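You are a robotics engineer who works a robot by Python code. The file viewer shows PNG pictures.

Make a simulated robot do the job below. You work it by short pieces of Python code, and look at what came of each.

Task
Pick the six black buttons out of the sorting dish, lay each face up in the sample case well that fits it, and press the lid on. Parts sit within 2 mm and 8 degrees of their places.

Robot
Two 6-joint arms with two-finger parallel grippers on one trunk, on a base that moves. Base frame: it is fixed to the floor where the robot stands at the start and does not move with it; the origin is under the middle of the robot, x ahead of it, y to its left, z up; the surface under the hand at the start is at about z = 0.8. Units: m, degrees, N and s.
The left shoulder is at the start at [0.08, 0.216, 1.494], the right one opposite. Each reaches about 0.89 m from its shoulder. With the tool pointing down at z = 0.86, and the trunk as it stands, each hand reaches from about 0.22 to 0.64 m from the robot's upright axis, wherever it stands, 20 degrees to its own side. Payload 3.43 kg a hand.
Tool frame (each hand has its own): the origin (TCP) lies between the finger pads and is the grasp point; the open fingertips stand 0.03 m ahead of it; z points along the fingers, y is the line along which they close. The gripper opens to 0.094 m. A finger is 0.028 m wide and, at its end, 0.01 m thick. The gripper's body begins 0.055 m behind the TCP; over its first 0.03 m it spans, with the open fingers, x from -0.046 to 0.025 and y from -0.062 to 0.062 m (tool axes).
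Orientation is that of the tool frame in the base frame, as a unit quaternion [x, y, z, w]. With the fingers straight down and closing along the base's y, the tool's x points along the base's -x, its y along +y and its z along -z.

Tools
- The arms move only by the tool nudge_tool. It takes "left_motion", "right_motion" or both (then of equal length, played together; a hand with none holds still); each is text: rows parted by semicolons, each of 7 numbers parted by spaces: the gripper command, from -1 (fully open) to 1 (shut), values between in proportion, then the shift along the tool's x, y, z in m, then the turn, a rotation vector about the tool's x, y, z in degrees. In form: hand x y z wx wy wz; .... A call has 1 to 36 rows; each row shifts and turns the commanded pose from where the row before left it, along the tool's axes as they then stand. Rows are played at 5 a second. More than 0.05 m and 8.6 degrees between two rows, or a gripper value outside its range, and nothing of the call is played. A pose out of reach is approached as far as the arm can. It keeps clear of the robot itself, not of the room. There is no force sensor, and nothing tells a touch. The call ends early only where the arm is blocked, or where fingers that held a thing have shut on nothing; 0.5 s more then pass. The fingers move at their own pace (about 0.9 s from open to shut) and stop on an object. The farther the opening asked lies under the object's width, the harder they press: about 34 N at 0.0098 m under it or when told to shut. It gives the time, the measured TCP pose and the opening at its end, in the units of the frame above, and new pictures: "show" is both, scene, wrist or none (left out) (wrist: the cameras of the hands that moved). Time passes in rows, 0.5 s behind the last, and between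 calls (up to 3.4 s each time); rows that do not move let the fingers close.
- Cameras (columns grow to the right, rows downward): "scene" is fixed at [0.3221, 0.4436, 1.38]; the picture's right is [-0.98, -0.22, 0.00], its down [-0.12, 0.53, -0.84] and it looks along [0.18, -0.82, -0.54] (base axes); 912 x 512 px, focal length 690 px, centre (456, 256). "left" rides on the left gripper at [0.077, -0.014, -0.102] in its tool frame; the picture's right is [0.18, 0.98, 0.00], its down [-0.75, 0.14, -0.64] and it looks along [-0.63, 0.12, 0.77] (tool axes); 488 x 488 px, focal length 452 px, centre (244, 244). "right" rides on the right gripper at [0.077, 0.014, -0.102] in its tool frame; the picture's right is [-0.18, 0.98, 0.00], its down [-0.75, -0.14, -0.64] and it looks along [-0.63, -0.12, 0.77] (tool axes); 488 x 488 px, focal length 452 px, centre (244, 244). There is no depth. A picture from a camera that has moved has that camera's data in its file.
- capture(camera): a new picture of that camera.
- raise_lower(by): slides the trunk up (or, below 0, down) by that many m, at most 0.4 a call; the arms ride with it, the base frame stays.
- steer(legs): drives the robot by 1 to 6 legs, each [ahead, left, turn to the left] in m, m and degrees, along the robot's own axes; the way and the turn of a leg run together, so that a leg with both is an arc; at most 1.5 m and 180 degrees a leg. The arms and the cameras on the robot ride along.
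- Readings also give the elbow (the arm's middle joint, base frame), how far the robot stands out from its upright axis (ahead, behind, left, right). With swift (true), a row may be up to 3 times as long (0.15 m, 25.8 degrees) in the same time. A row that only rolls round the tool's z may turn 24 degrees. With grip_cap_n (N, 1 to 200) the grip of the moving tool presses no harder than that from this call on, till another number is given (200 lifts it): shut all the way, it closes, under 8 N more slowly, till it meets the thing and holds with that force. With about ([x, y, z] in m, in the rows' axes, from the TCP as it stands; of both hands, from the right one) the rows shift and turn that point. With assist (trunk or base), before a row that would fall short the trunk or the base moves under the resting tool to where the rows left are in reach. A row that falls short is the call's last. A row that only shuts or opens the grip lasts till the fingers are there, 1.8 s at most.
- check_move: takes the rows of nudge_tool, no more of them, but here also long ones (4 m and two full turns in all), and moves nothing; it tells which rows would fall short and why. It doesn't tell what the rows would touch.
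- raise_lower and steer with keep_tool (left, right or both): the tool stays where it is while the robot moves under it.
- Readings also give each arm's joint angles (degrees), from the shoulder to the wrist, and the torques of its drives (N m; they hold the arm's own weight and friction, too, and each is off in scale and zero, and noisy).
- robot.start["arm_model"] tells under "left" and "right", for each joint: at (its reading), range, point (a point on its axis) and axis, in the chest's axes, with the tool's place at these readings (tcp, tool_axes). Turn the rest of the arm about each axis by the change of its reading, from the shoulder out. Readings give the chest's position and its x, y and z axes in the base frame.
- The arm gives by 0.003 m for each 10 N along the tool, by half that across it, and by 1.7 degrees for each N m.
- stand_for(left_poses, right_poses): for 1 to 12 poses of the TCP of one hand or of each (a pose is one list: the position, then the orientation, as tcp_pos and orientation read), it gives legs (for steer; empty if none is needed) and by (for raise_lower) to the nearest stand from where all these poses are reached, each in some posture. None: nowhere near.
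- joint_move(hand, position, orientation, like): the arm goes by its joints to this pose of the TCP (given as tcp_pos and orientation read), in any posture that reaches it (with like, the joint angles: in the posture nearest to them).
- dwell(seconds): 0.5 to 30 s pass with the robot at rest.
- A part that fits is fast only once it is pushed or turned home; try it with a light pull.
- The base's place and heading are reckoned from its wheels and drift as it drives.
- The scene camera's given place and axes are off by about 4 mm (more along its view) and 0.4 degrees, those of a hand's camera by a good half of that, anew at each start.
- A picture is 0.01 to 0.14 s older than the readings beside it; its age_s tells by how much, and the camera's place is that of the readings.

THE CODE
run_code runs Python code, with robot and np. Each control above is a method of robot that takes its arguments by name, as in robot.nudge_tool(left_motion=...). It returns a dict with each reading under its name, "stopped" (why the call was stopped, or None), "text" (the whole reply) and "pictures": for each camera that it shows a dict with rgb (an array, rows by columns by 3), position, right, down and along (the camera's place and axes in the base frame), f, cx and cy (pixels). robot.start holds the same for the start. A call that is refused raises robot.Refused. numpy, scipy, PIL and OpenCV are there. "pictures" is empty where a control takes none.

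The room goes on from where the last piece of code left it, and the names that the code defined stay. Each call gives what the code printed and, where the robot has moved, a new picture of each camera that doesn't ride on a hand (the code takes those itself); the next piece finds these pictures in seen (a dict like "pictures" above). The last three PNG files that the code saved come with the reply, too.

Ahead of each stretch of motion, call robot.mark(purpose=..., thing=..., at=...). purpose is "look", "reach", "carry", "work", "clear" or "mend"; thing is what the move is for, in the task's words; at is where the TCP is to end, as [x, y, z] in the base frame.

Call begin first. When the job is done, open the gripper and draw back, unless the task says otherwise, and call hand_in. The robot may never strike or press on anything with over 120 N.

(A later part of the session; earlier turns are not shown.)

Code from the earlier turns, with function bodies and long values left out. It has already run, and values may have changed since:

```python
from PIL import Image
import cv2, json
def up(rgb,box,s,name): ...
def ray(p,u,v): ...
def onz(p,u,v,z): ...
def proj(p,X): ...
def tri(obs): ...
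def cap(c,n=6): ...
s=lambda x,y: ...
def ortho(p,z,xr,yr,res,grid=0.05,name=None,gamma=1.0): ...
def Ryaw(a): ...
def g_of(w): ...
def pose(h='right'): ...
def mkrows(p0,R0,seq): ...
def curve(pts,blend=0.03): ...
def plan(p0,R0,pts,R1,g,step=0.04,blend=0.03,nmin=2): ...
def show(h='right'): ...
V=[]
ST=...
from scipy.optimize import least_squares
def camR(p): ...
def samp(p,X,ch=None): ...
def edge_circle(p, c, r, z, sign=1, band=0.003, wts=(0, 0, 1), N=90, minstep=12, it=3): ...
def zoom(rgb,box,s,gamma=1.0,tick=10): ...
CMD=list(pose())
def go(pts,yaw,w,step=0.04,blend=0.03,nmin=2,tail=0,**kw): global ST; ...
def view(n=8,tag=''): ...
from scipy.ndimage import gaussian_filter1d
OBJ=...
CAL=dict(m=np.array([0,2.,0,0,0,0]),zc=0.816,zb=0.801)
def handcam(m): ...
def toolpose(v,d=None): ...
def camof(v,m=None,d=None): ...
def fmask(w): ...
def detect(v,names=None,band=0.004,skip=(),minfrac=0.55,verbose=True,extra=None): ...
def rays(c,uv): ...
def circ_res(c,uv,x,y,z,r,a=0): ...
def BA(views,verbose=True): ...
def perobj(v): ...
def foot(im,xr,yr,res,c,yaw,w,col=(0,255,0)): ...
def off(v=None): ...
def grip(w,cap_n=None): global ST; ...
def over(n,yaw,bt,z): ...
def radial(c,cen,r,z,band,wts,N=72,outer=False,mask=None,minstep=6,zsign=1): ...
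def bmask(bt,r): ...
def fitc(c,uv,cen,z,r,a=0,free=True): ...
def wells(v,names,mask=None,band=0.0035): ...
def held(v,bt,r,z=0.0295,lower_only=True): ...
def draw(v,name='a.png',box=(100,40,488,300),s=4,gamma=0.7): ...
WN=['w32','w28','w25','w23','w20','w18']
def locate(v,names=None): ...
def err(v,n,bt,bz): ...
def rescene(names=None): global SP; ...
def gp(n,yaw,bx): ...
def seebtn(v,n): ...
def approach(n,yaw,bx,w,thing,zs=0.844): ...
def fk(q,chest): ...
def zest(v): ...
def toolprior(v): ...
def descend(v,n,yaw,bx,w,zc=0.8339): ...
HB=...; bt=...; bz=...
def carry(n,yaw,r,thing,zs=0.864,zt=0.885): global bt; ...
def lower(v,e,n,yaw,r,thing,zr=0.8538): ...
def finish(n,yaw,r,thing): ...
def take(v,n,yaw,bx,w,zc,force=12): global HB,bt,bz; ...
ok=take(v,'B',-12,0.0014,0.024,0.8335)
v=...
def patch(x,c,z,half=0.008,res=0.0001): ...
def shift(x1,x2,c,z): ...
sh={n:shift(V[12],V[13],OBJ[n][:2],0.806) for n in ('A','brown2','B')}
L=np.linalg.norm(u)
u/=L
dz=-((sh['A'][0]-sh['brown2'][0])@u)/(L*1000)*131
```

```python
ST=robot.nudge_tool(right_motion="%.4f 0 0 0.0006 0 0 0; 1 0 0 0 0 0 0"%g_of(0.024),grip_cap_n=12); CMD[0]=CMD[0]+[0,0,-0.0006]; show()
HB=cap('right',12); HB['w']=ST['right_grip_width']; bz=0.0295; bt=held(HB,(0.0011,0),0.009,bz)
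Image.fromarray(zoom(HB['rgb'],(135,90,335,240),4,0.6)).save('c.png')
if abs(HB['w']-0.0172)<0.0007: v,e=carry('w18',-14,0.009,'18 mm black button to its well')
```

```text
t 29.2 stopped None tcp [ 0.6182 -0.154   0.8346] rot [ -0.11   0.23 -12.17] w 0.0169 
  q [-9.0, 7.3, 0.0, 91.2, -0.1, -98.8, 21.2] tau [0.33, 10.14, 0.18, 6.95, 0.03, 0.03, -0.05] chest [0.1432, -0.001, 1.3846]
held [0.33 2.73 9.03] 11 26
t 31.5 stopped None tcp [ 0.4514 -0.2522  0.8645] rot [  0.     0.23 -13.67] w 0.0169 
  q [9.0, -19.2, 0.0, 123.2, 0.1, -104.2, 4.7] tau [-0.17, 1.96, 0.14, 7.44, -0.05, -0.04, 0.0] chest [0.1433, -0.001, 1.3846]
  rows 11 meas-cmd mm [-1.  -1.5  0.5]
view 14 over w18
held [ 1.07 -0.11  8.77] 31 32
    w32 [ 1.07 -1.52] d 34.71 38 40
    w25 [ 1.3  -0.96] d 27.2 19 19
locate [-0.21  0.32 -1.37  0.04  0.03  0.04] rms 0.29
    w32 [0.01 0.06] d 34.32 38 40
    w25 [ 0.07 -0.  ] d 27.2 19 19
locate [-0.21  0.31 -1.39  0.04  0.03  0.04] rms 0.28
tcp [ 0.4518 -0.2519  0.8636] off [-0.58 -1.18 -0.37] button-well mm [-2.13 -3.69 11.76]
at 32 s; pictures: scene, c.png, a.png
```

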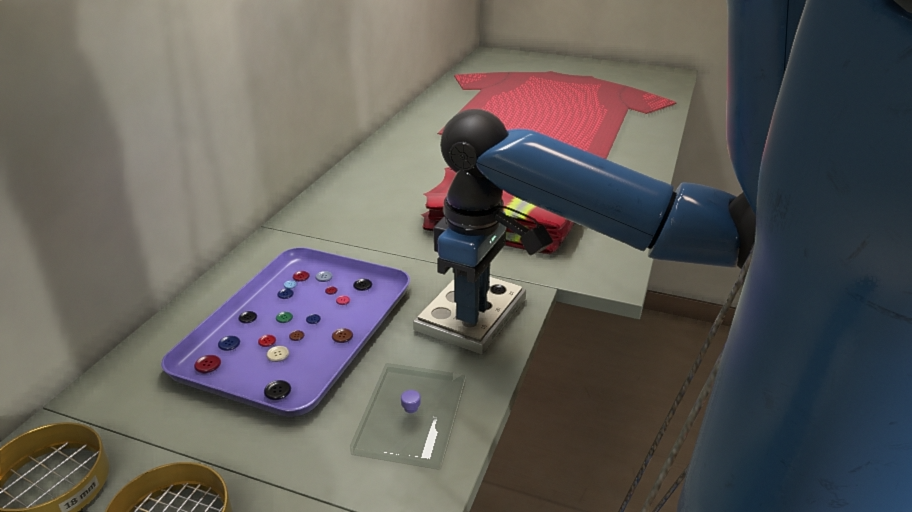

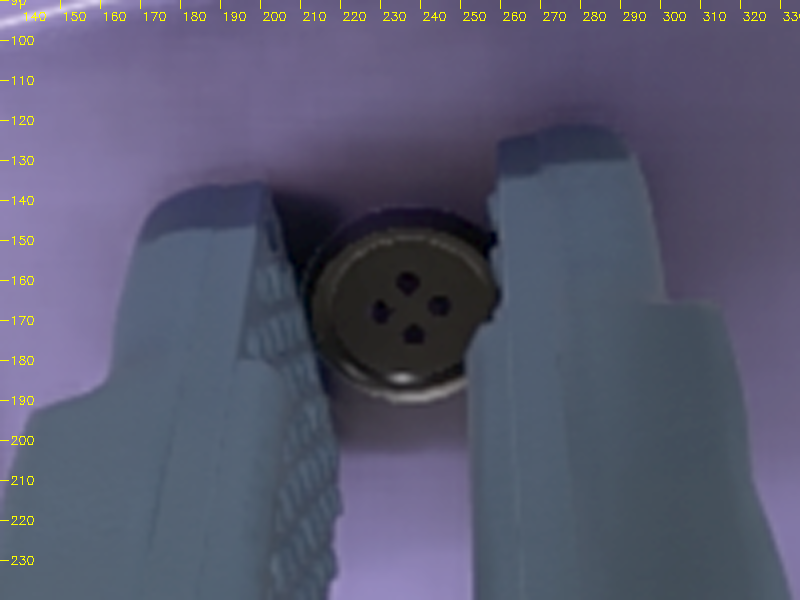

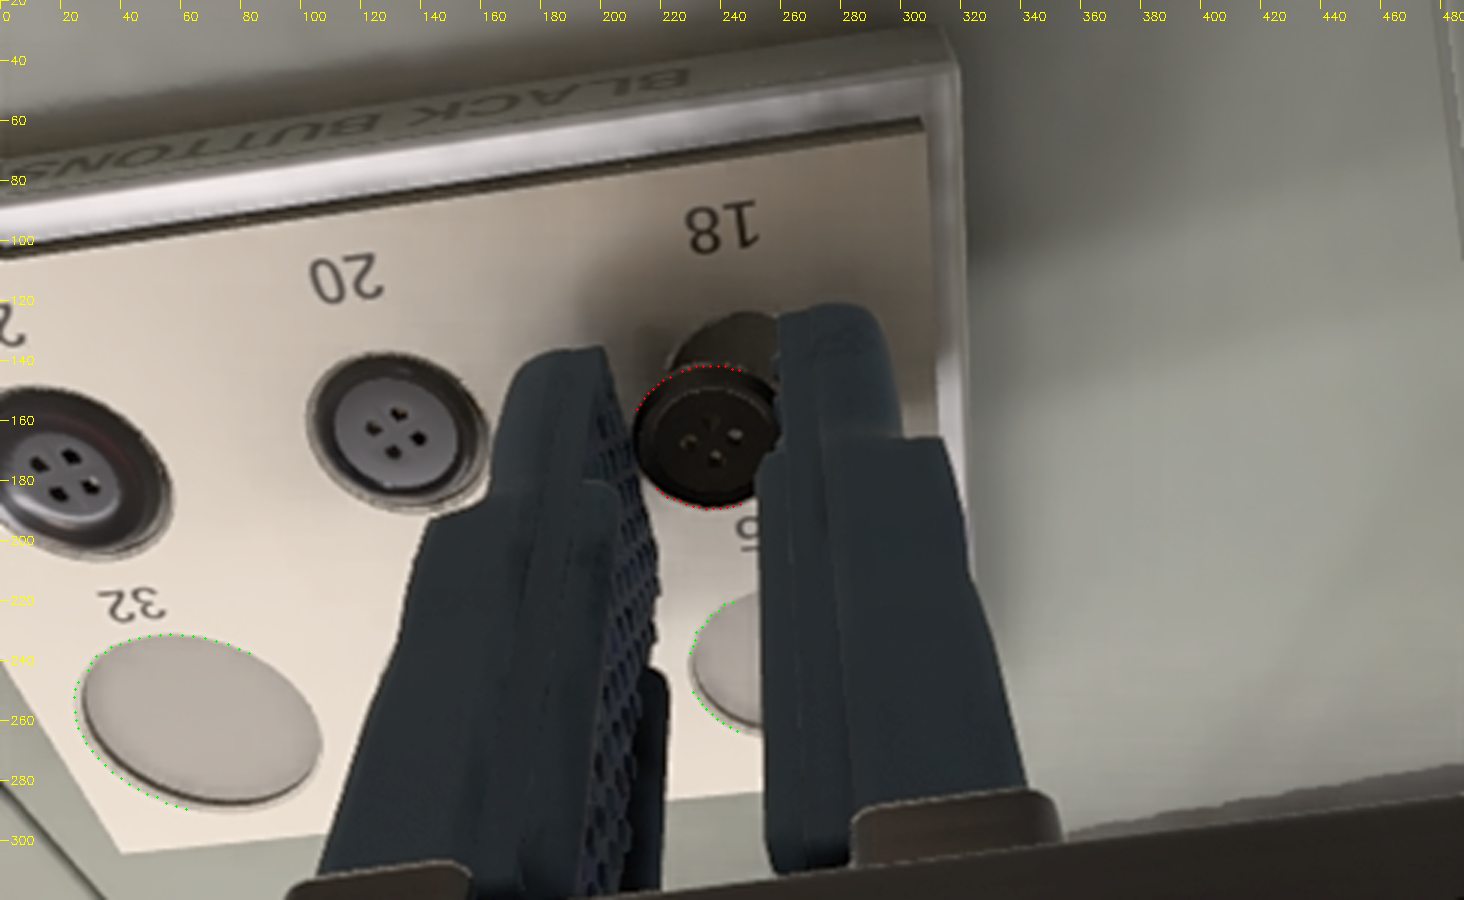

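```python
W=np.array([OBJ[n][:2] for n in WN]); CC=W.mean(0); uu=(W[2]+W[5]-W[0]-W[3]); uu/=np.linalg.norm(uu); nn=np.array([uu[1],-uu[0]])
print('case centre',CC,'yaw',np.degrees(np.arctan2(nn[1],nn[0])),((W-CC)@np.c_[nn,uu]*1000).round(2))
def cw(a,b,z): 
    a,b=np.broadcast_arrays(a,b); return np.concatenate([CC+a[...,None]*nn+b[...,None]*uu,np.full(a.shape+(1,),z)],-1)
def cortho(c,z,res=0.00012,A=0.062,Bb=0.082):
    a,b=np.meshgrid(np.arange(A,-A,-res),np.arange(Bb,-Bb,-res),indexing='ij'); uv=proj(c,cw(a,b,z)).astype(np.float32)-.5
    im=cv2.remap(c['rgb'],uv[...,0],uv[...,1],cv2.INTER_CUBIC)
    for t in np.arange(-0.08,0.081,0.01):
        r=int((A-t)/res); cv2.line(im,(0,r),(25,r),(255,255,0),1); cv2.putText(im,'%d'%round(t*1000),(2,r-2),0,0.45,(255,255,0),1)
        r=int((Bb-t)/res); cv2.line(im,(r,0),(r,25),(255,255,0),1); cv2.putText(im,'%d'%round(t*1000),(r+2,22),0,0.45,(255,255,0),1)
    return im
Image.fromarray(cortho(camof(V[10]),CAL['zc'])).save('a.png'); Image.fromarray(cortho(camof(V[14]),CAL['zc'])).save('b.png')
def prof(x,side,t0,t1,lo,hi):
    t=np.linspace(t0,t1,40)[:,None]; r=np.arange(lo,hi,0.0001)[None]
    X=cw(side[1]*r,t,CAL['zc']) if side[0]=='a' else cw(t,side[1]*r,CAL['zc'])
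    I=np.nanmean(samp(camof(x),X)[...,0],0); G=gaussian_filter1d(I,1.5,order=1)
    return [(round(r[0,j]*1000,1),round(G[j],1)) for j in range(1,len(G)-1) if abs(G[j])>1.5 and abs(G[j])>=abs(G[j-1]) and abs(G[j])>abs(G[j+1])]
for k,side,t0,t1 in [(10,('a',-1),-.05,.05),(14,('a',-1),-.02,.05),(5,('a',-1),-.05,.02),(10,('a',1),.04,.058),(5,('a',1),.02,.05),(14,('a',1),-.06,-.05),(10,('b',1),-.03,.03),(14,('b',1),-.04,-.025),(10,('b',-1),-.035,0),(5,('b',-1),-.04,-.025),(1,('b',-1),0,.035),(1,('a',1),-.05,0)]:
    print(k,side,[(float(a),float(b)) for a,b in prof(V[k],side,t0,t1,0.039 if side[0]=='a' else 0.059,0.06 if side[0]=='a' else 0.08)])
```

```text
case centre [ 0.46129258 -0.29437399] yaw -16.08234475668908 [[ 2.100e+01 -4.216e+01]
 [ 2.110e+01  3.000e-02]
 [ 2.101e+01  4.200e+01]
 [-2.103e+01 -4.222e+01]
 [-2.104e+01  1.400e-01]
 [-2.104e+01  4.221e+01]]
10 ('a', -1) [(43.0, -1.6), (43.7, 2.4), (48.3, -14.1), (49.7, 15.9), (51.0, 3.3), (53.5, -11.9), (54.4, -4.2), (55.6, -2.1), (57.7, -2.7)]
14 ('a', -1) [(43.6, 2.4), (48.1, -16.4), (49.0, -2.7), (49.8, 18.2), (51.2, 3.6), (53.7, -14.7), (54.7, -4.4), (56.0, -2.5), (58.5, -2.5)]
5 ('a', -1) [(43.7, 2.1), (48.3, -12.5), (49.7, 14.5), (51.1, 2.4), (53.5, -9.2), (54.5, -5.8), (55.7, -2.5), (57.8, -3.9)]
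10 ('a', 1) [(43.9, -9.6)]
5 ('a', 1) [(44.0, -9.3)]
14 ('a', 1) [(43.9, -7.9)]
10 ('b', 1) [(65.5, -10.9)]
14 ('b', 1) [(67.8, -5.2)]
10 ('b', -1) [(64.4, -13.3), (65.1, 3.2)]
5 ('b', -1) [(64.1, 12.6), (66.3, -17.7), (67.2, 1.7)]
1 ('b', -1) [(64.3, 3.0), (67.5, -11.2)]
1 ('a', 1) [(44.0, 5.0), (45.1, -13.4)]
at 32 s; pictures: a.png, b.png
```

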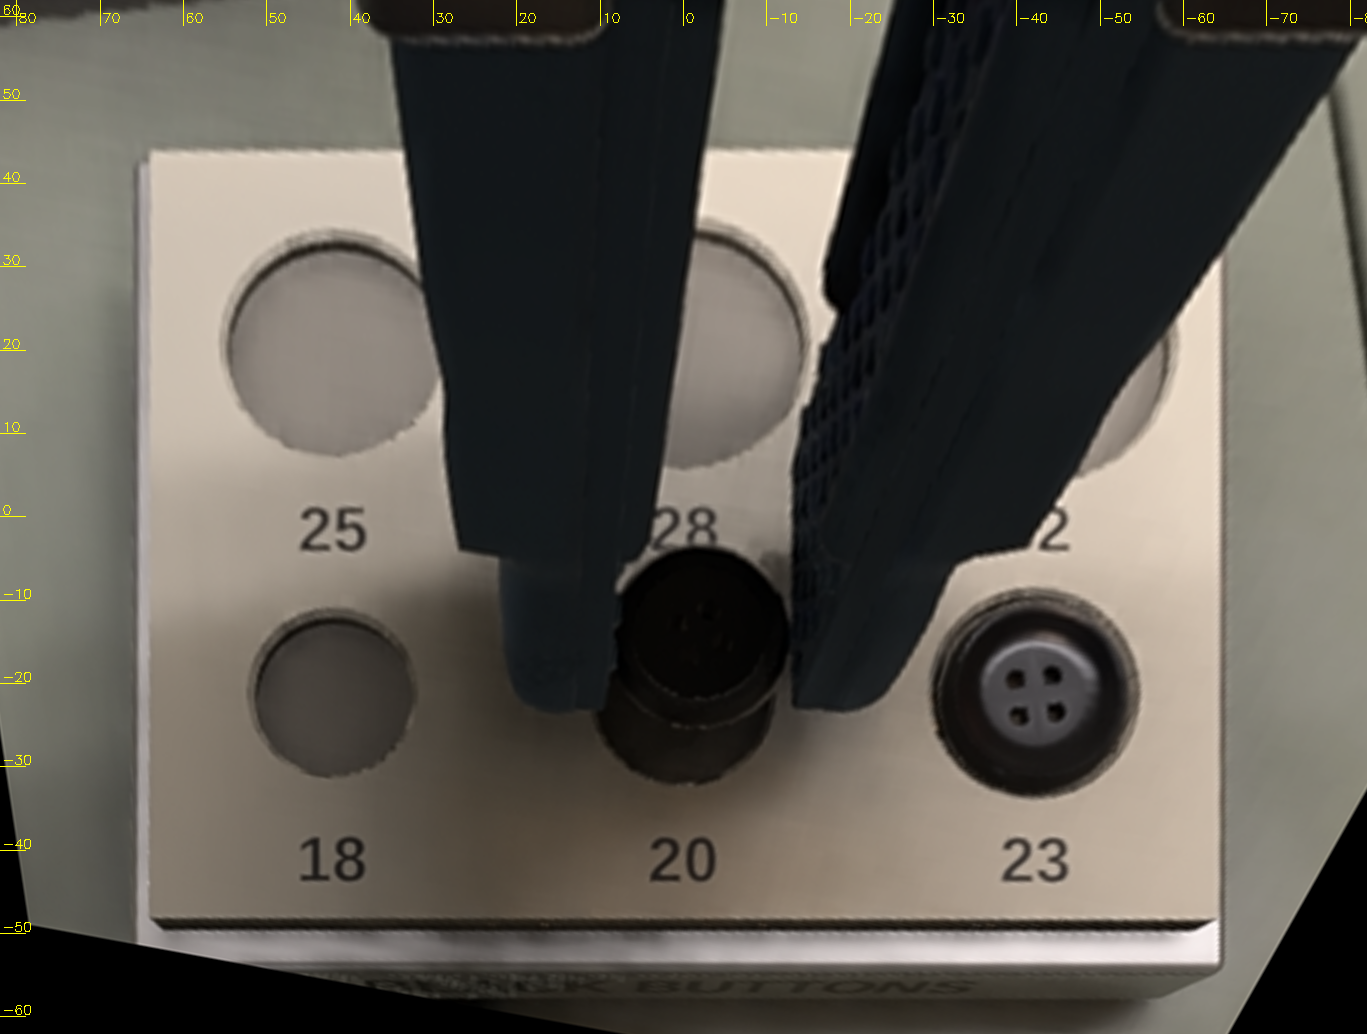

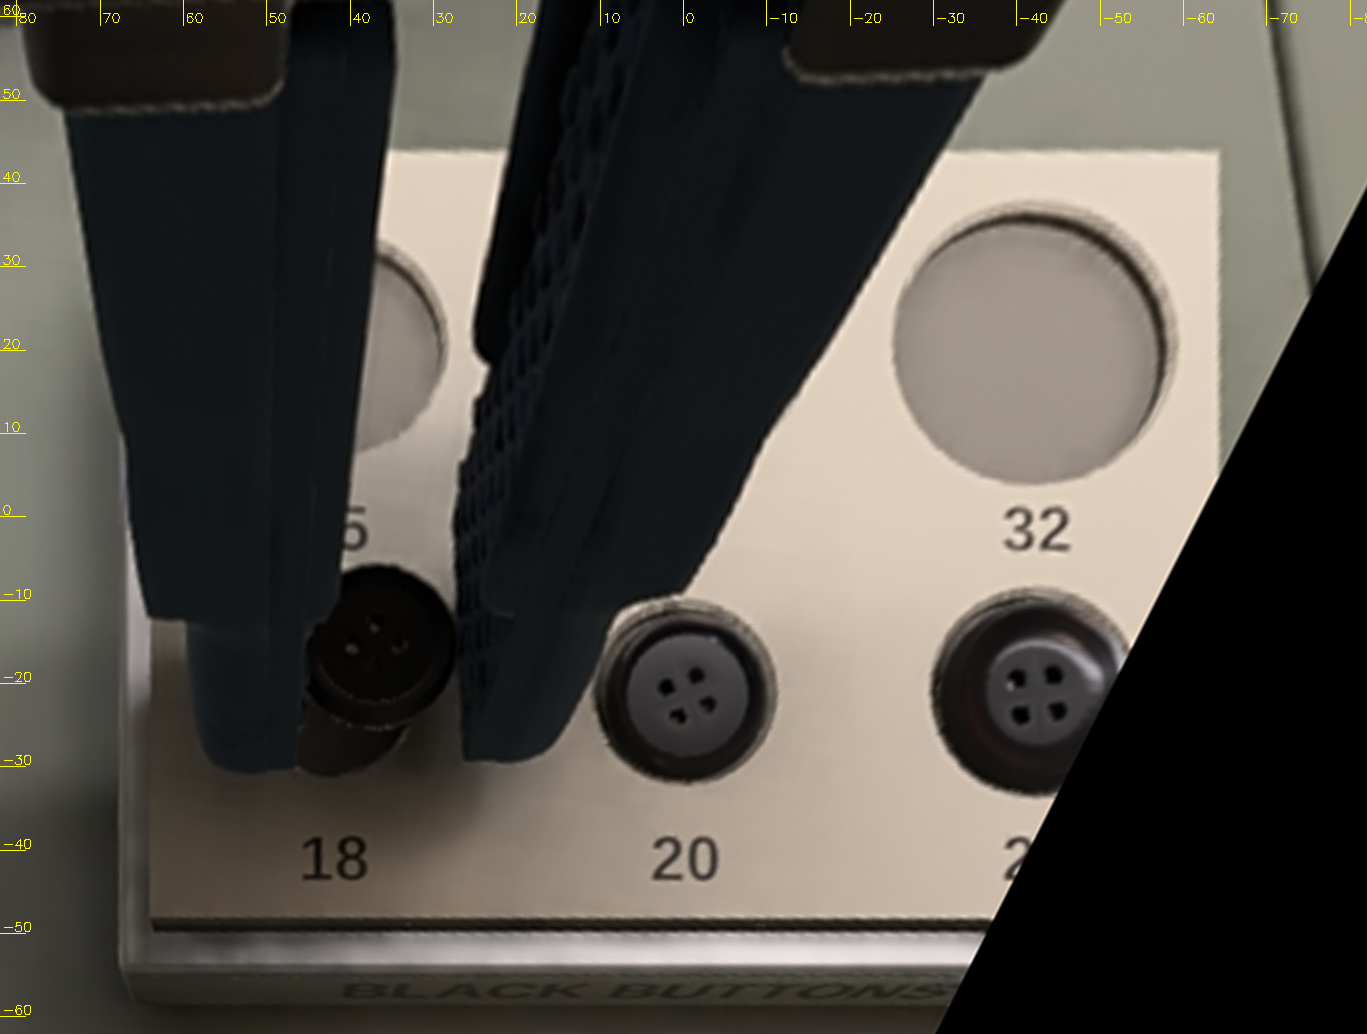

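```python
LAB={'25':(-.0015,.042,10),'28':(-.0015,0,5),'32':(-.0015,-.042,6),'18':(-.0412,.042,10),'20':(-.0412,0,10),'23':(-.0412,-.042,10)}
def lpatch(c,a0,b0,ha,hb,res=0.0001):
    a,b=np.meshgrid(a0+np.arange(-ha,ha+1)*res,b0+np.arange(-hb,hb+1)*res,indexing='ij'); X=cw(a,b,CAL['zc'])
    return np.log(samp(c,X).mean(-1)+5).astype(np.float32),proj(c,X)
TPL={n:lpatch(camof(V[k]),a,b,36,50)[0] for n,(a,b,k) in LAB.items()}
def labels(v,M):
    c=camof(v); out=[]
    for n,(a,b,k) in LAB.items():
        I,uv=lpatch(c,a,b,56,70)
        if np.isnan(I).any(): continue
        u=uv[20:-20,20:-20].reshape(-1,2).astype(int)
        if M[u[:,1],u[:,0]].mean()>0.02: continue
        m=cv2.matchTemplate(I,TPL[n],cv2.TM_CCOEFF_NORMED); _,mx,_,l=cv2.minMaxLoc(m)
        if mx<0.8: continue
        out.append((cw(np.array(a),np.array(b),CAL['zc']),proj(c,cw(np.array(a+(l[1]-20)*1e-4),np.array(b+(l[0]-20)*1e-4),CAL['zc'])),n))
    return out
def locate(v,names=None):
    obs={n:u for n,u in v.get('obs',{}).items() if n in WN}; ex=CAL['ex']
    lb=labels(v,fmask(v['w'])|(bmask(bt,v['w']/2) if bt is not None else 0))
    def res(d):
        c=camof(v,None,d); R=[(d-[0,0,-1.,0,0,0])/[.7,.7,.5,.08,.08,.08]]
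        for X,u,n in lb: R.append((proj(c,X)-u)/0.25)
        for n,uv in obs.items():
            x,y,r,k,_=OBJ[n]; R.append((circ_res(c,uv,x,y,CAL['zc'],r-0.001+ex[0]/1000)-ex[1])/0.6)
        return np.concatenate(R)
    so=least_squares(res,np.zeros(6),loss='soft_l1',f_scale=2); v['d']=so.x
    print('locate',so.x.round(2),'rms',(0.6*np.sqrt(np.mean(so.fun[6:]**2))).round(2),{n:(proj(camof(v),X)-u).round(1).tolist() for X,u,n in lb})
v=V[14]; locate(v); e=err(v,'w18',bt,bz)
v,e=lower(v,e,'w18',-14,0.009,'18 mm black button')
```

```text
locate [-0.22  0.51 -1.43 -0.03 -0.02 -0.  ] rms 0.34 {'32': [0.1, 0.1], '18': [0.1, -0.2], '20': [0.3, -0.2]}
tcp [ 0.4518 -0.2517  0.8636] off [-0.6  -0.98 -0.41] button-well mm [-2.13 -3.53 11.72]
t 32.2 stopped None tcp [ 0.4527 -0.2487  0.8548] rot [  0.     0.23 -13.67] w 0.0169 
  q [8.0, -19.2, 0.0, 121.4, 0.0, -102.4, 5.7] tau [0.63, 1.57, 0.23, 7.59, 0.07, 0.03, -0.13] chest [0.1432, -0.001, 1.3846]
  rows 2 meas-cmd mm [-1.5 -0.9  1. ]
view 15 at w18
    w32 [ 0.75 -1.5 ] d 34.77 42 45
locate [-0.03  0.48 -1.23  0.   -0.03  0.05] rms 0.39 {'32': [0.0, -0.1], '18': [-0.2, -0.1], '20': [0.4, -0.3]}
    w32 [0.04 0.16] d 34.47 42 45
locate [-0.    0.48 -1.17  0.02 -0.01  0.02] rms 0.37 {'32': [-0.1, -0.2], '18': [-0.1, -0.1], '20': [0.3, -0.1]}
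tcp [ 0.4533 -0.248   0.8541] off [-0.87 -0.25  0.27] button-well mm [-0.64  0.14  2.19]
at 32 s; pictures: scene, b.png
```

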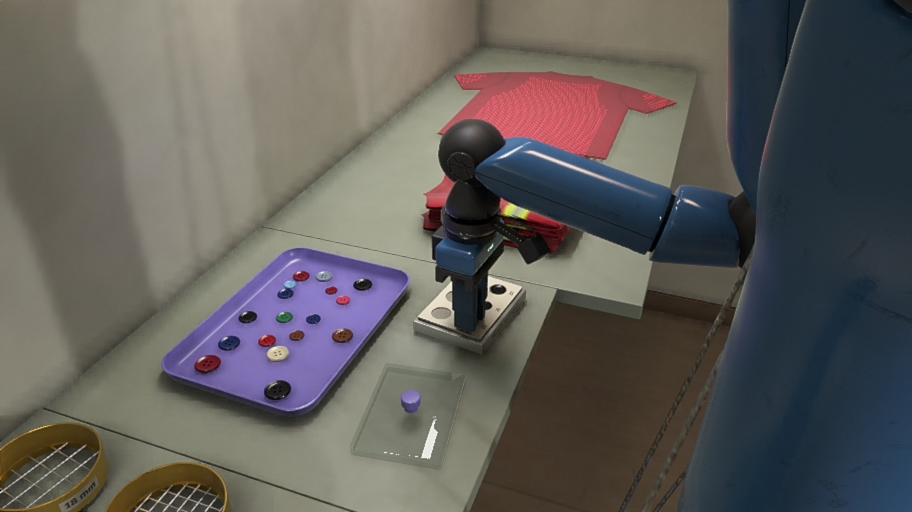

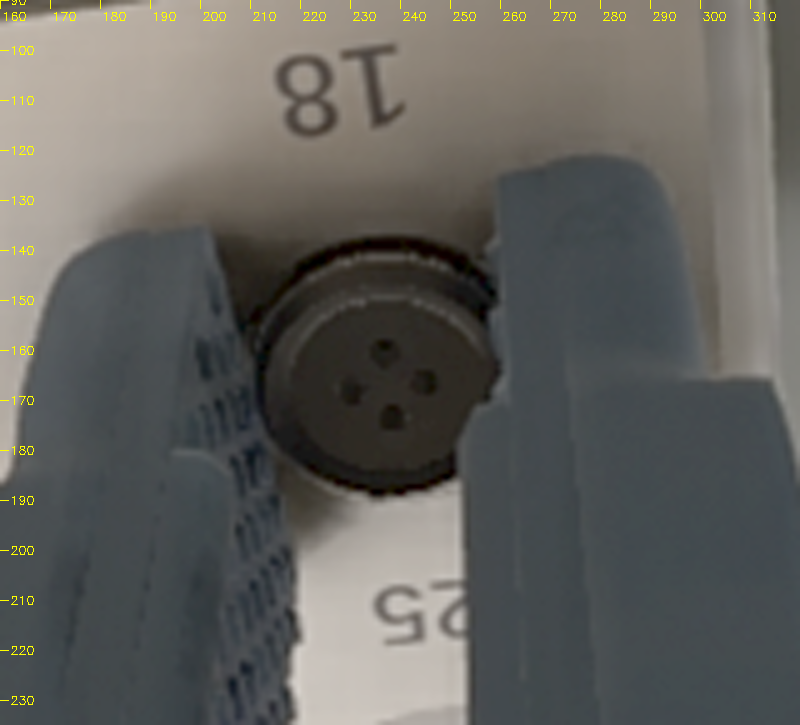

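```python
go([CMD[0]+[0.0006,-0.0001,-0.0004]],-14,0,nmin=1)
v,e=finish('w18',-14,0.009,'18 mm black button')
```

```text
t 32.8 stopped None tcp [ 0.4529 -0.2495  0.8532] rot [  0.     0.23 -13.67] w 0.0169 
  q [8.0, -19.1, 0.0, 121.2, 0.0, -102.4, 5.8] tau [0.45, 2.14, 0.17, 7.08, 0.03, -0.1, -0.01] chest [0.1431, -0.001, 1.3846]
  rows 1 meas-cmd mm [-1.9 -1.6 -0.2]
view 16 at w18
    w32 [ 0.17 -0.99] d 34.65 41 42
locate [ 0.33  0.67 -0.57  0.   -0.02 -0.04] rms 0.39 {'32': [0.0, -0.2], '18': [-0.0, -0.0], '20': [0.2, -0.3]}
    w32 [0.08 0.19] d 34.49 41 42
locate [ 0.35  0.66 -0.56 -0.   -0.01 -0.03] rms 0.37 {'18': [-0.0, -0.1], '20': [0.3, -0.1]}
tcp [ 0.4543 -0.2478  0.8536] off [-0.49  0.06  0.21] button-well mm [0.34 0.32 1.74]
t 33.6 stopped None tcp [ 0.4531 -0.2495  0.8529] rot [  0.     0.23 -14.14] w 0.0217 
  q [7.9, -19.1, 0.0, 121.2, 0.0, -102.3, 6.3] tau [0.53, 2.14, 0.19, 7.31, 0.0, -0.04, -0.03] chest [0.1431, -0.001, 1.3846]
  meas-cmd mm [-1.7 -1.6 -0.5]
at 34 s; pictures: scene, b.png
```

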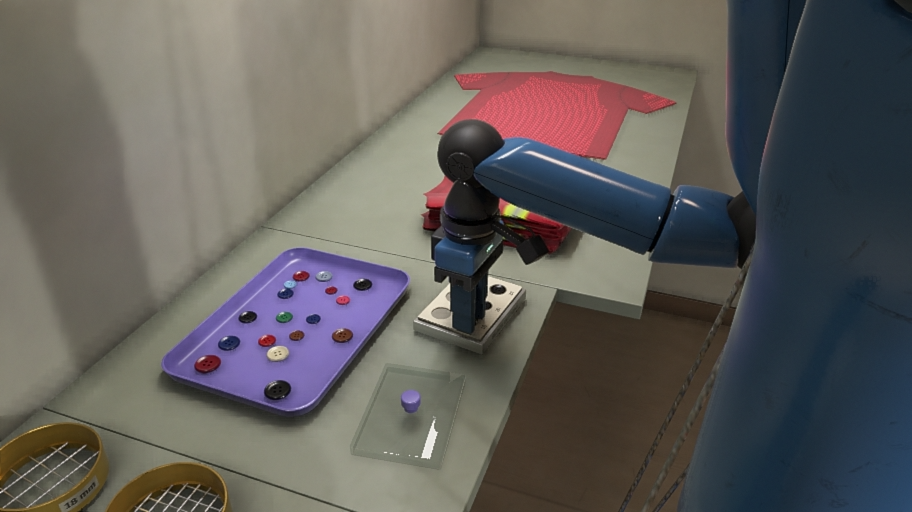

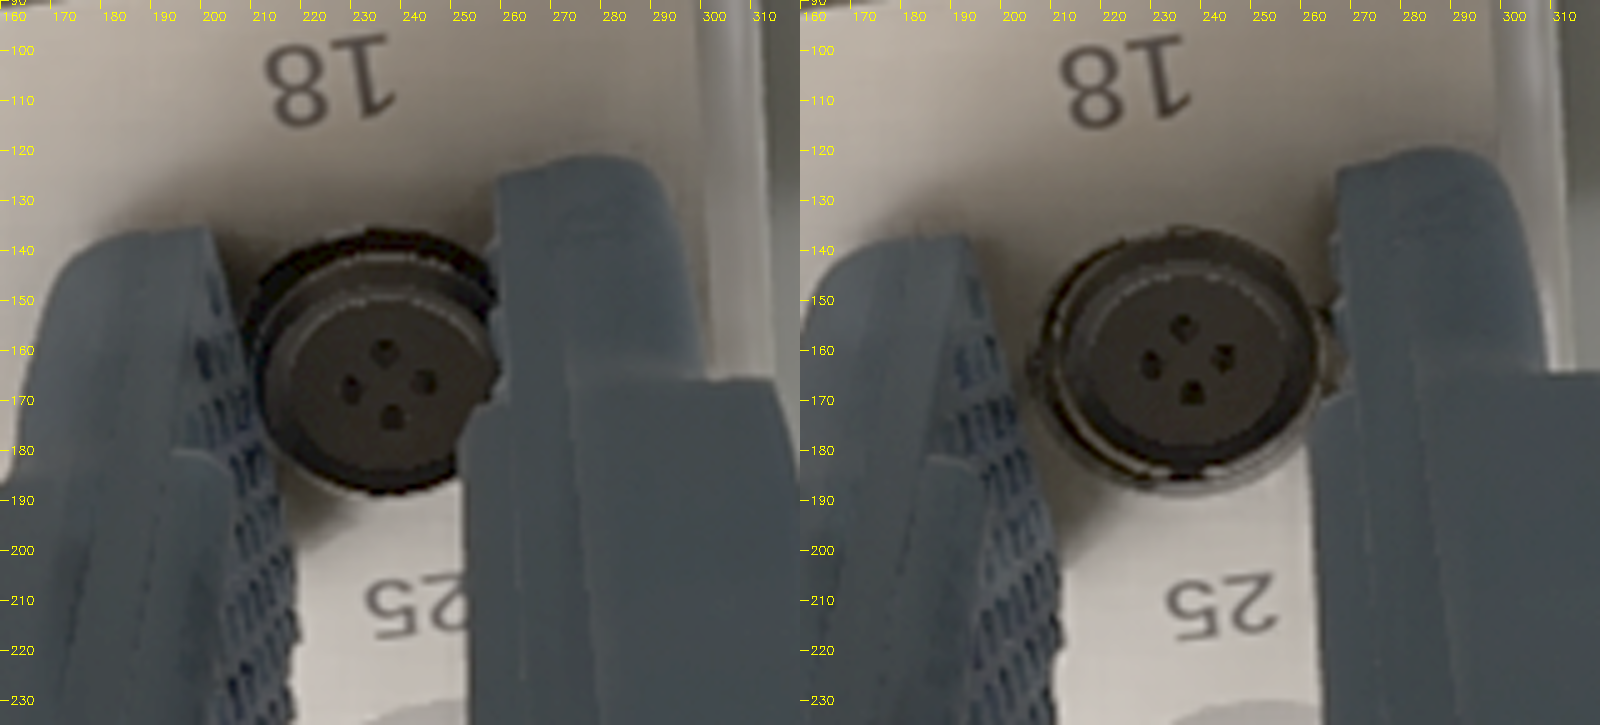

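```python
del OBJ['B']; rescene(['A','C','F','brown1','brown2','green','navy1','red1','red2'])
v,X=approach('C',-12,0.0,0.032,'25 mm black button')
Image.fromarray(zoom(v['rgb'],(180,100,300,210),8,0.5)).save('b.png')
```

```text
A [ 0. -0.] 31.3; C [-0. -0.] 24.3; F [-0.  0.] 27.3; brown1 [-0. -0.] 19.8; brown2 [-0.  0.] 27.7; green [-0.1  0.1] 22.7; navy1 [ 0. -0.] 27.6; red1 [ 0.  -0.1] 31.6; red2 [-0.  0.] 22.6; 
t 36.9 stopped None tcp [ 0.7485 -0.215   0.845 ] rot [  0.    -0.11 -12.17] w 0.0318 
  q [-0.1, 28.9, 0.0, 61.8, 0.0, -90.5, 12.3] tau [0.47, 15.78, 0.27, 7.06, -0.01, 0.1, -0.03] chest [0.1432, -0.0009, 1.3846]
  rows 14 meas-cmd mm [-0.3 -0.9  1. ]
view 17 near C
C seen [-0.05 -1.13] d 24.43 72 72
button in tool mm [-0.25 -0.42 40.68] off [-0.27 -0.66  1.64]
at 37 s; pictures: scene, a.png, b.png
```

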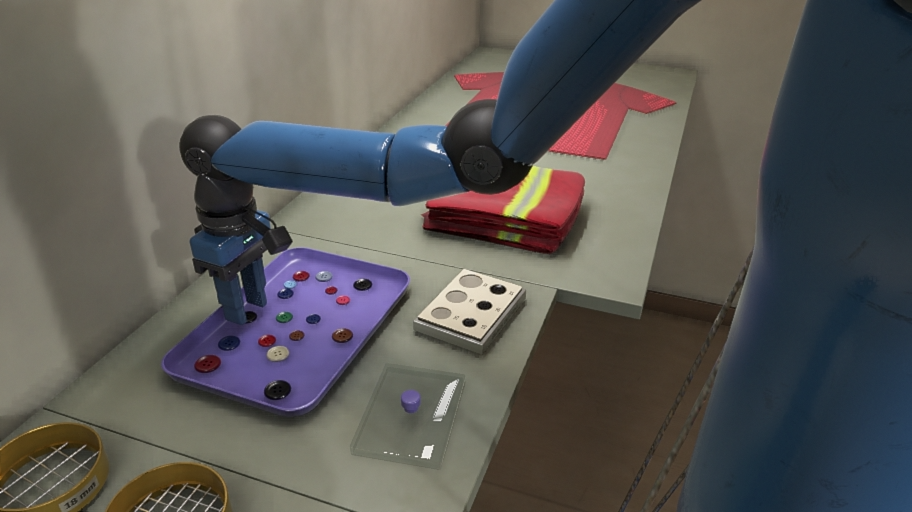

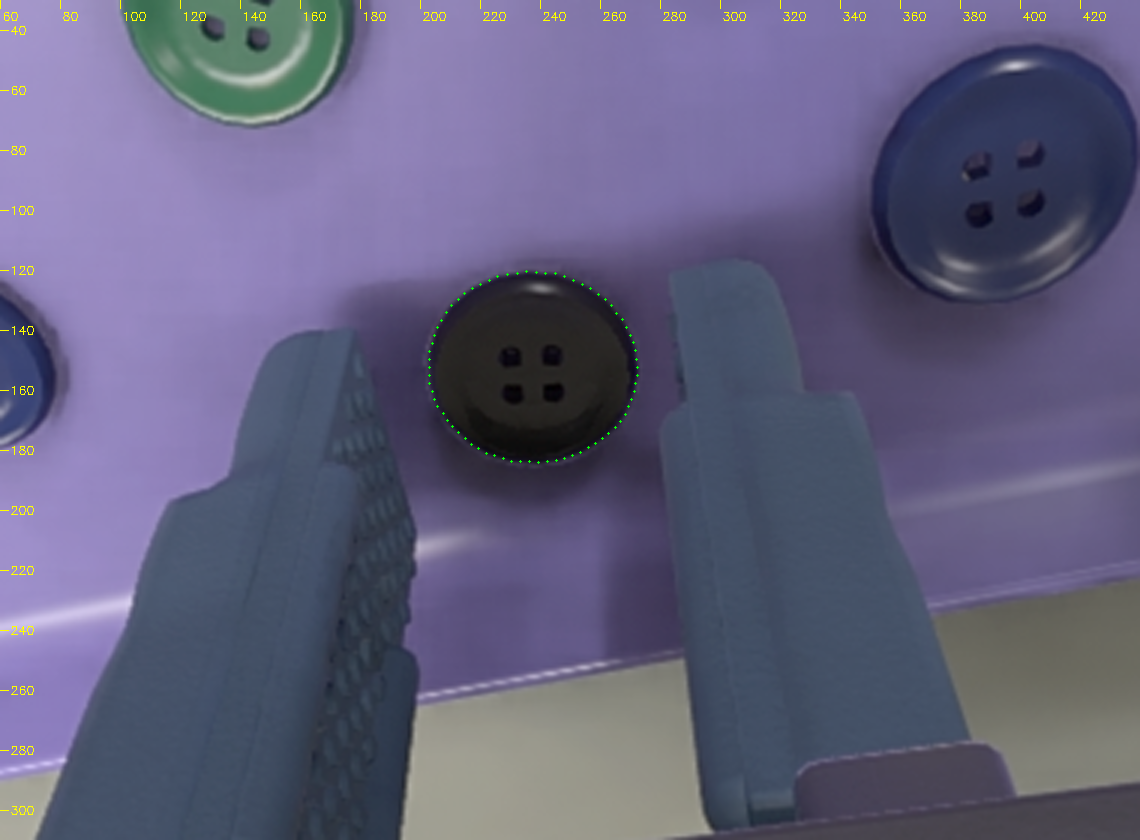

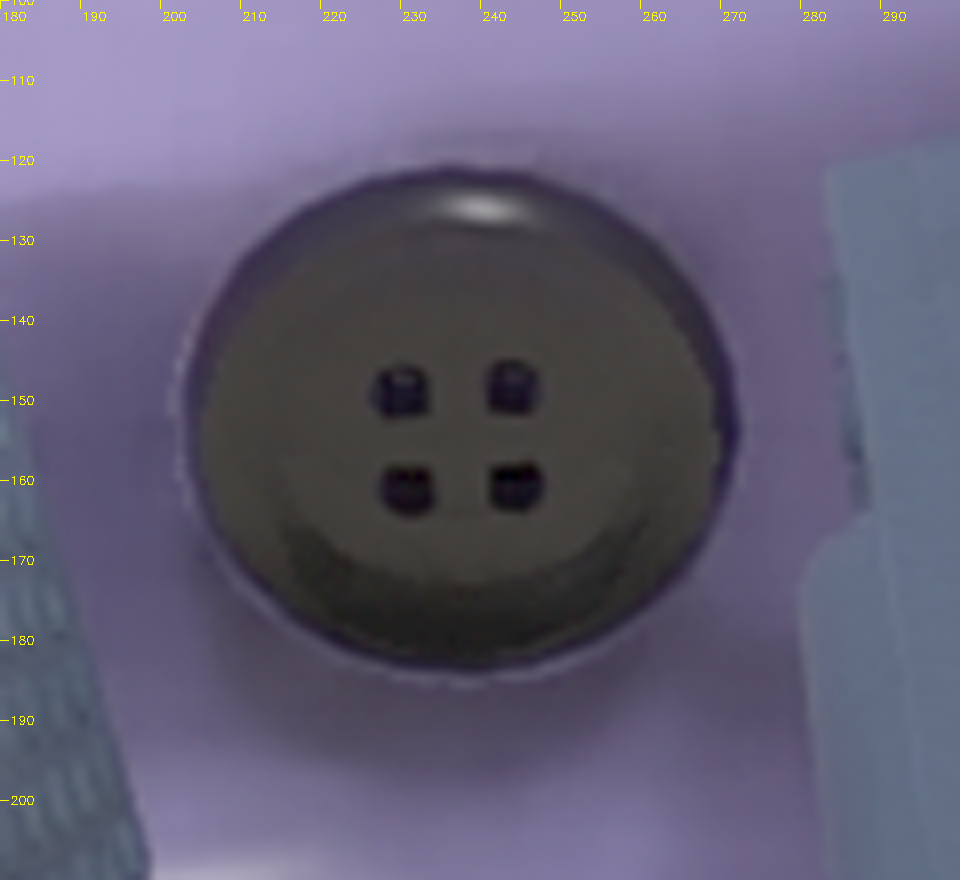

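```python
def take(v,n,yaw,bx,w,zc,force=12):
    global bt,bz,HB
    r=OBJ[n][2]
    v,b=descend(v,n,yaw,bx,w,zc)
    box=(135,90,335,240); ims=[zoom(v['rgb'],box,4,0.6)]; ok=False
    if toolpose(v)[0][2]<0.8354+(r-0.01)*0.12 and abs(b[1])<0.002:
        grip(0,force); HB=cap('right',12); HB['w']=ST['right_grip_width']; ims.append(zoom(HB['rgb'],box,4,0.6)); bz=b[2]-0.0005; bt=held(HB,(b[0],0),r,bz)
        if abs(bt[1])>0.0005 or abs(bt[0]-b[0])>0.0012: bt=np.array([b[0],0])
        ok=abs(HB['w']-(2*r-0.0009))<0.0007
    Image.fromarray(np.hstack(ims)).save('c.png'); return ok
ok=take(v,'C',-12,0.0,0.032,0.8335)
if ok: v,e=carry('w25',-16,0.0125,'25 mm black button to its well')
```

```text
C seen [-0.05 -1.13] d 24.43 72 72
t 37.7 stopped None tcp [ 0.7493 -0.2149  0.8353] rot [  0.    -0.11 -12.17] w 0.0318 
  q [-0.1, 29.2, 0.0, 59.3, 0.0, -88.4, 12.3] tau [0.47, 15.03, 0.19, 7.56, -0.01, 0.1, -0.05] chest [0.1433, -0.001, 1.3846]
  rows 2 meas-cmd mm [ 0.2 -0.3  1.8]
view 18 at C
C seen [ 0.45 -1.47] d 24.63 71 71
tcp [ 0.7493 -0.2149  0.8354] button in tool mm [-0.06 -0.66 30.44] off [ 0.24 -0.37  1.9 ]
t 38.9 stopped None tcp [ 0.7491 -0.215   0.8352] rot [  0.    -0.11 -12.17] w 0.0239 
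  q [-0.1, 29.2, 0.0, 59.3, 0.0, -88.4, 12.3] tau [0.39, 15.1, 0.12, 7.15, 0.03, -0.05, -0.1] chest [0.1431, -0.001, 1.3846]
  meas-cmd mm [ 0.  -0.4  1.7]
held [ 0.09 -0.11 12.24] 39 39
t 41.7 stopped None tcp [ 0.4932 -0.2596  0.8664] rot [ -0.11   0.   -16.21] w 0.0239 
  q [9.1, -12.4, 0.0, 118.0, -0.2, -105.7, 6.9] tau [0.47, 3.43, 0.06, 7.12, -0.03, 0.0, -0.07] chest [0.1435, -0.0011, 1.3846]
  rows 13 meas-cmd mm [-0.   0.2  2.4]
view 19 over w25
held [-0.25 -0.05 12.28] 38 38
    w32 [ 0.53 -1.28] d 34.64 42 45
    w28 [ 0.26 -1.03] d 30.2 28 33
    w25 [ 0.76 -0.58] d 27.2 21 25
locate [-0.07  0.14 -1.63 -0.03  0.04  0.09] rms 0.36 {'25': [0.2, 0.0], '28': [0.3, 0.1]}
    w32 [0.05 0.09] d 34.3 43 45
    w28 [-0.21  0.02] d 30.2 27 33
    w25 [ 0.07 -0.04] d 27.2 22 25
locate [-0.08  0.12 -1.65 -0.03  0.03  0.09] rms 0.35 {'25': [0.1, 0.0], '28': [0.3, -0.0]}
tcp [ 0.4932 -0.2595  0.8651] off [-0.04  0.26  1.08] button-well mm [ 0.25  0.14 12.77]
at 42 s; pictures: scene, c.png, a.png
```

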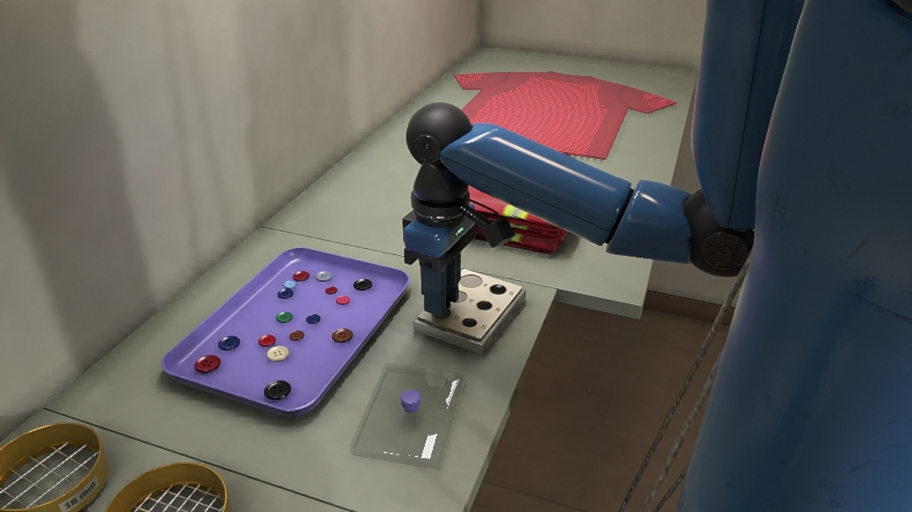

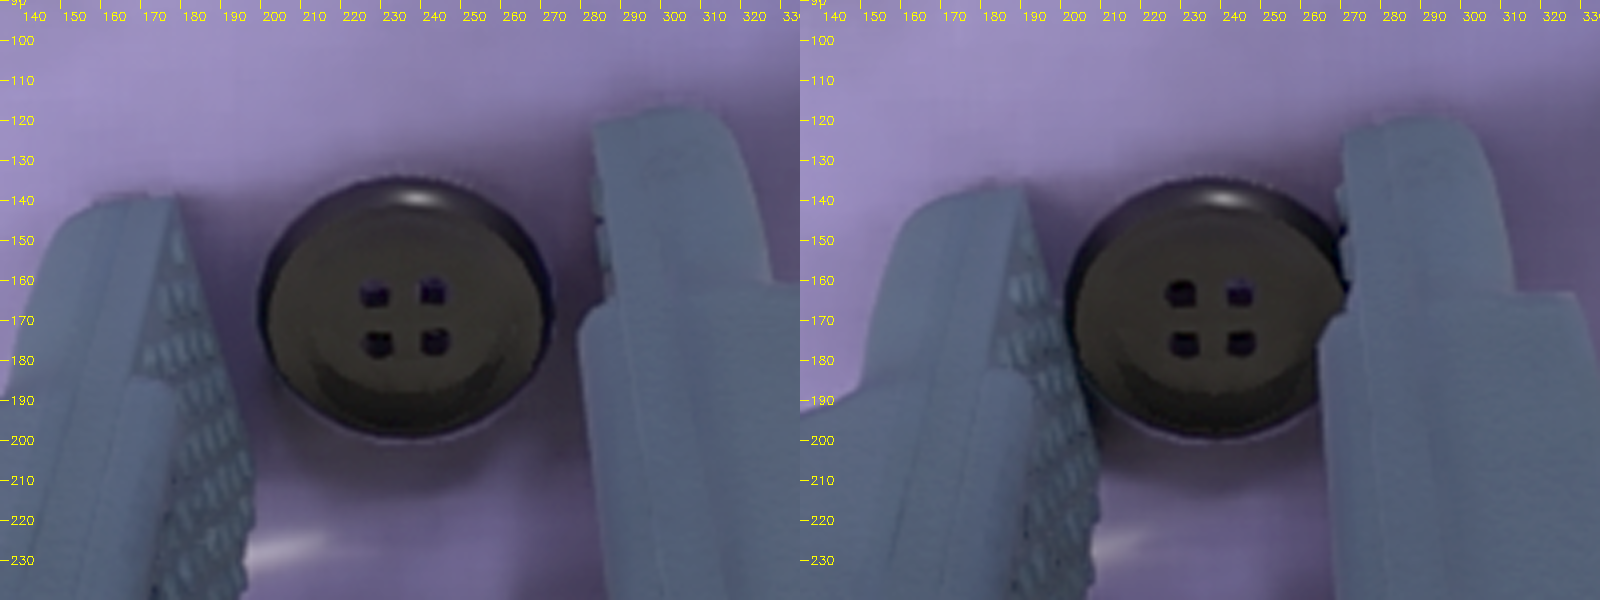

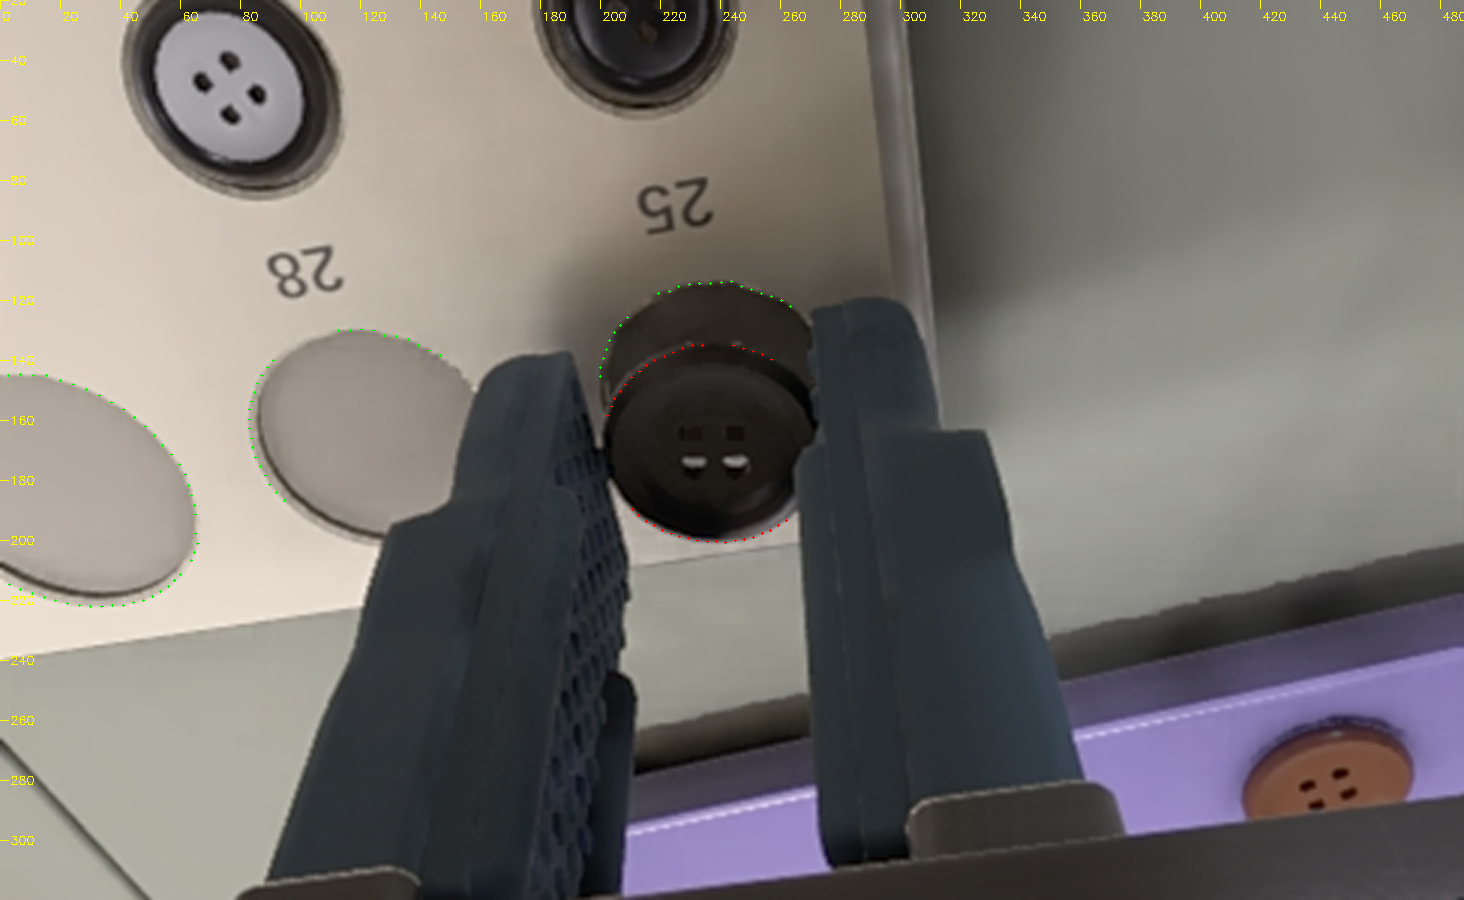

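```python
bz=0.0295; bt=held(v,bt,0.0125,bz); e=err(v,'w25',bt,bz)
def lower(v,e,n,yaw,r,thing,zr=0.8539):
    d=-(e-0.3*off(v))
    go([(CMD[0][0]+d[0],CMD[0][1]+d[1],zr-0.8*off(v)[2])],yaw,0,step=0.01,tail=1)
    return finish(n,yaw,r,thing)
v,e=lower(v,e,'w25',-16,0.0125,'25 mm black button')
```

```text
held [-0.    0.   12.24] 37 38
tcp [ 0.4932 -0.2595  0.8651] off [-0.04  0.26  1.08] button-well mm [ 0.02  0.26 13.21]
t 42.6 stopped None tcp [ 0.4912 -0.2603  0.8533] rot [ -0.11   0.   -16.21] w 0.0239 
  q [9.1, -12.7, 0.0, 116.1, -0.2, -103.6, 6.9] tau [-0.27, 4.56, 0.26, 7.11, -0.05, 0.02, 0.0] chest [0.142, -0.0014, 1.3839]
  rows 3 meas-cmd mm [-2.  -0.4  0.3]
view 20 at w25
    w32 [-0.46 -0.95] d 34.52 36 39
    w28 [-0.61 -0.86] d 30.2 28 30
locate [ 0.62  0.5  -0.64 -0.04  0.02  0.02] rms 0.3 {'25': [-0.1, -0.3], '28': [0.3, -0.1]}
    w32 [-0.01  0.04] d 34.36 36 39
    w28 [-0.18 -0.  ] d 30.2 28 30
locate [ 0.59  0.59 -0.49 -0.03  0.03  0.01] rms 0.31 {'25': [0.0, -0.4], '28': [0.2, -0.0]}
tcp [ 0.4924 -0.2597  0.8535] off [-0.84  0.26  0.47] button-well mm [-0.83  0.09  1.63]
at 43 s; pictures: scene, b.png
```

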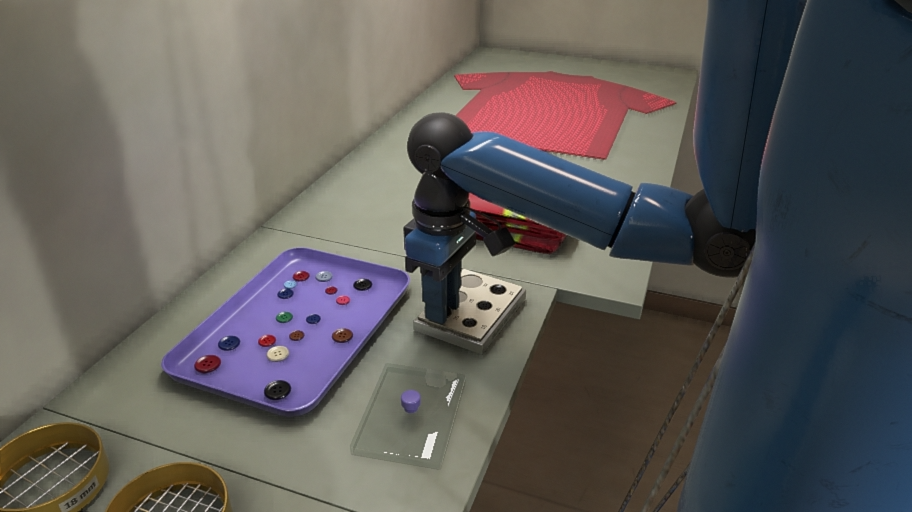

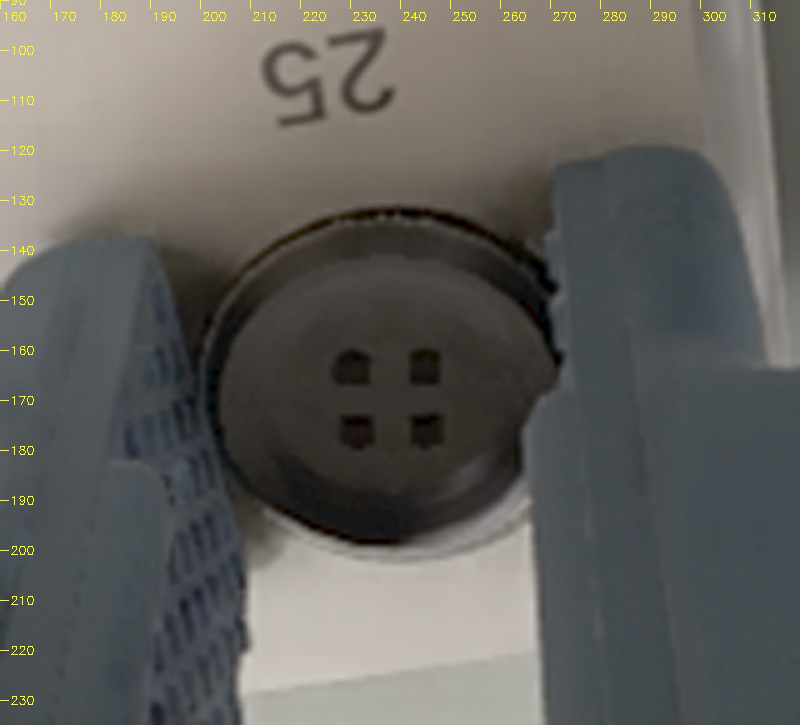

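```python
go([CMD[0]+[0.0006,-0.0001,0]],-16,0,nmin=1)
v,e=finish('w25',-16,0.0125,'25 mm black button')
```

```text
t 42.9 stopped None tcp [ 0.4916 -0.2602  0.8532] rot [ -0.11   0.   -16.21] w 0.0239 
  q [9.1, -12.7, 0.0, 116.1, -0.2, -103.6, 6.9] tau [0.44, 4.42, 0.13, 7.41, 0.01, -0.02, -0.04] chest [0.1423, -0.0014, 1.3839]
  rows 1 meas-cmd mm [-2.2 -0.2  0.2]
view 21 at w25
    w32 [-0.55 -1.03] d 34.6 37 39
    w28 [-0.67 -0.99] d 30.2 29 30
locate [ 0.72  0.55 -0.65 -0.03  0.02  0.01] rms 0.34 {'25': [-0.0, -0.3], '28': [0.4, -0.0]}
    w32 [-0.02  0.05] d 34.43 37 39
    w28 [-0.15 -0.06] d 30.2 29 30
locate [ 0.71  0.55 -0.66 -0.04  0.02  0.02] rms 0.35 {'25': [-0.0, -0.3], '28': [0.3, -0.0]}
tcp [ 0.4928 -0.2596  0.8533] off [-0.99  0.39  0.25] button-well mm [-0.38  0.11  1.41]
t 43.7 stopped None tcp [ 0.4933 -0.2604  0.8541] rot [ -0.11   0.   -16.21] w 0.0287 
  q [9.0, -12.5, 0.0, 115.9, -0.2, -103.6, 7.0] tau [0.45, 3.86, 0.13, 7.37, 0.02, -0.01, -0.05] chest [0.1421, -0.0014, 1.3839]
  meas-cmd mm [-0.5 -0.4  1.1]
at 44 s; pictures: scene, b.png
```

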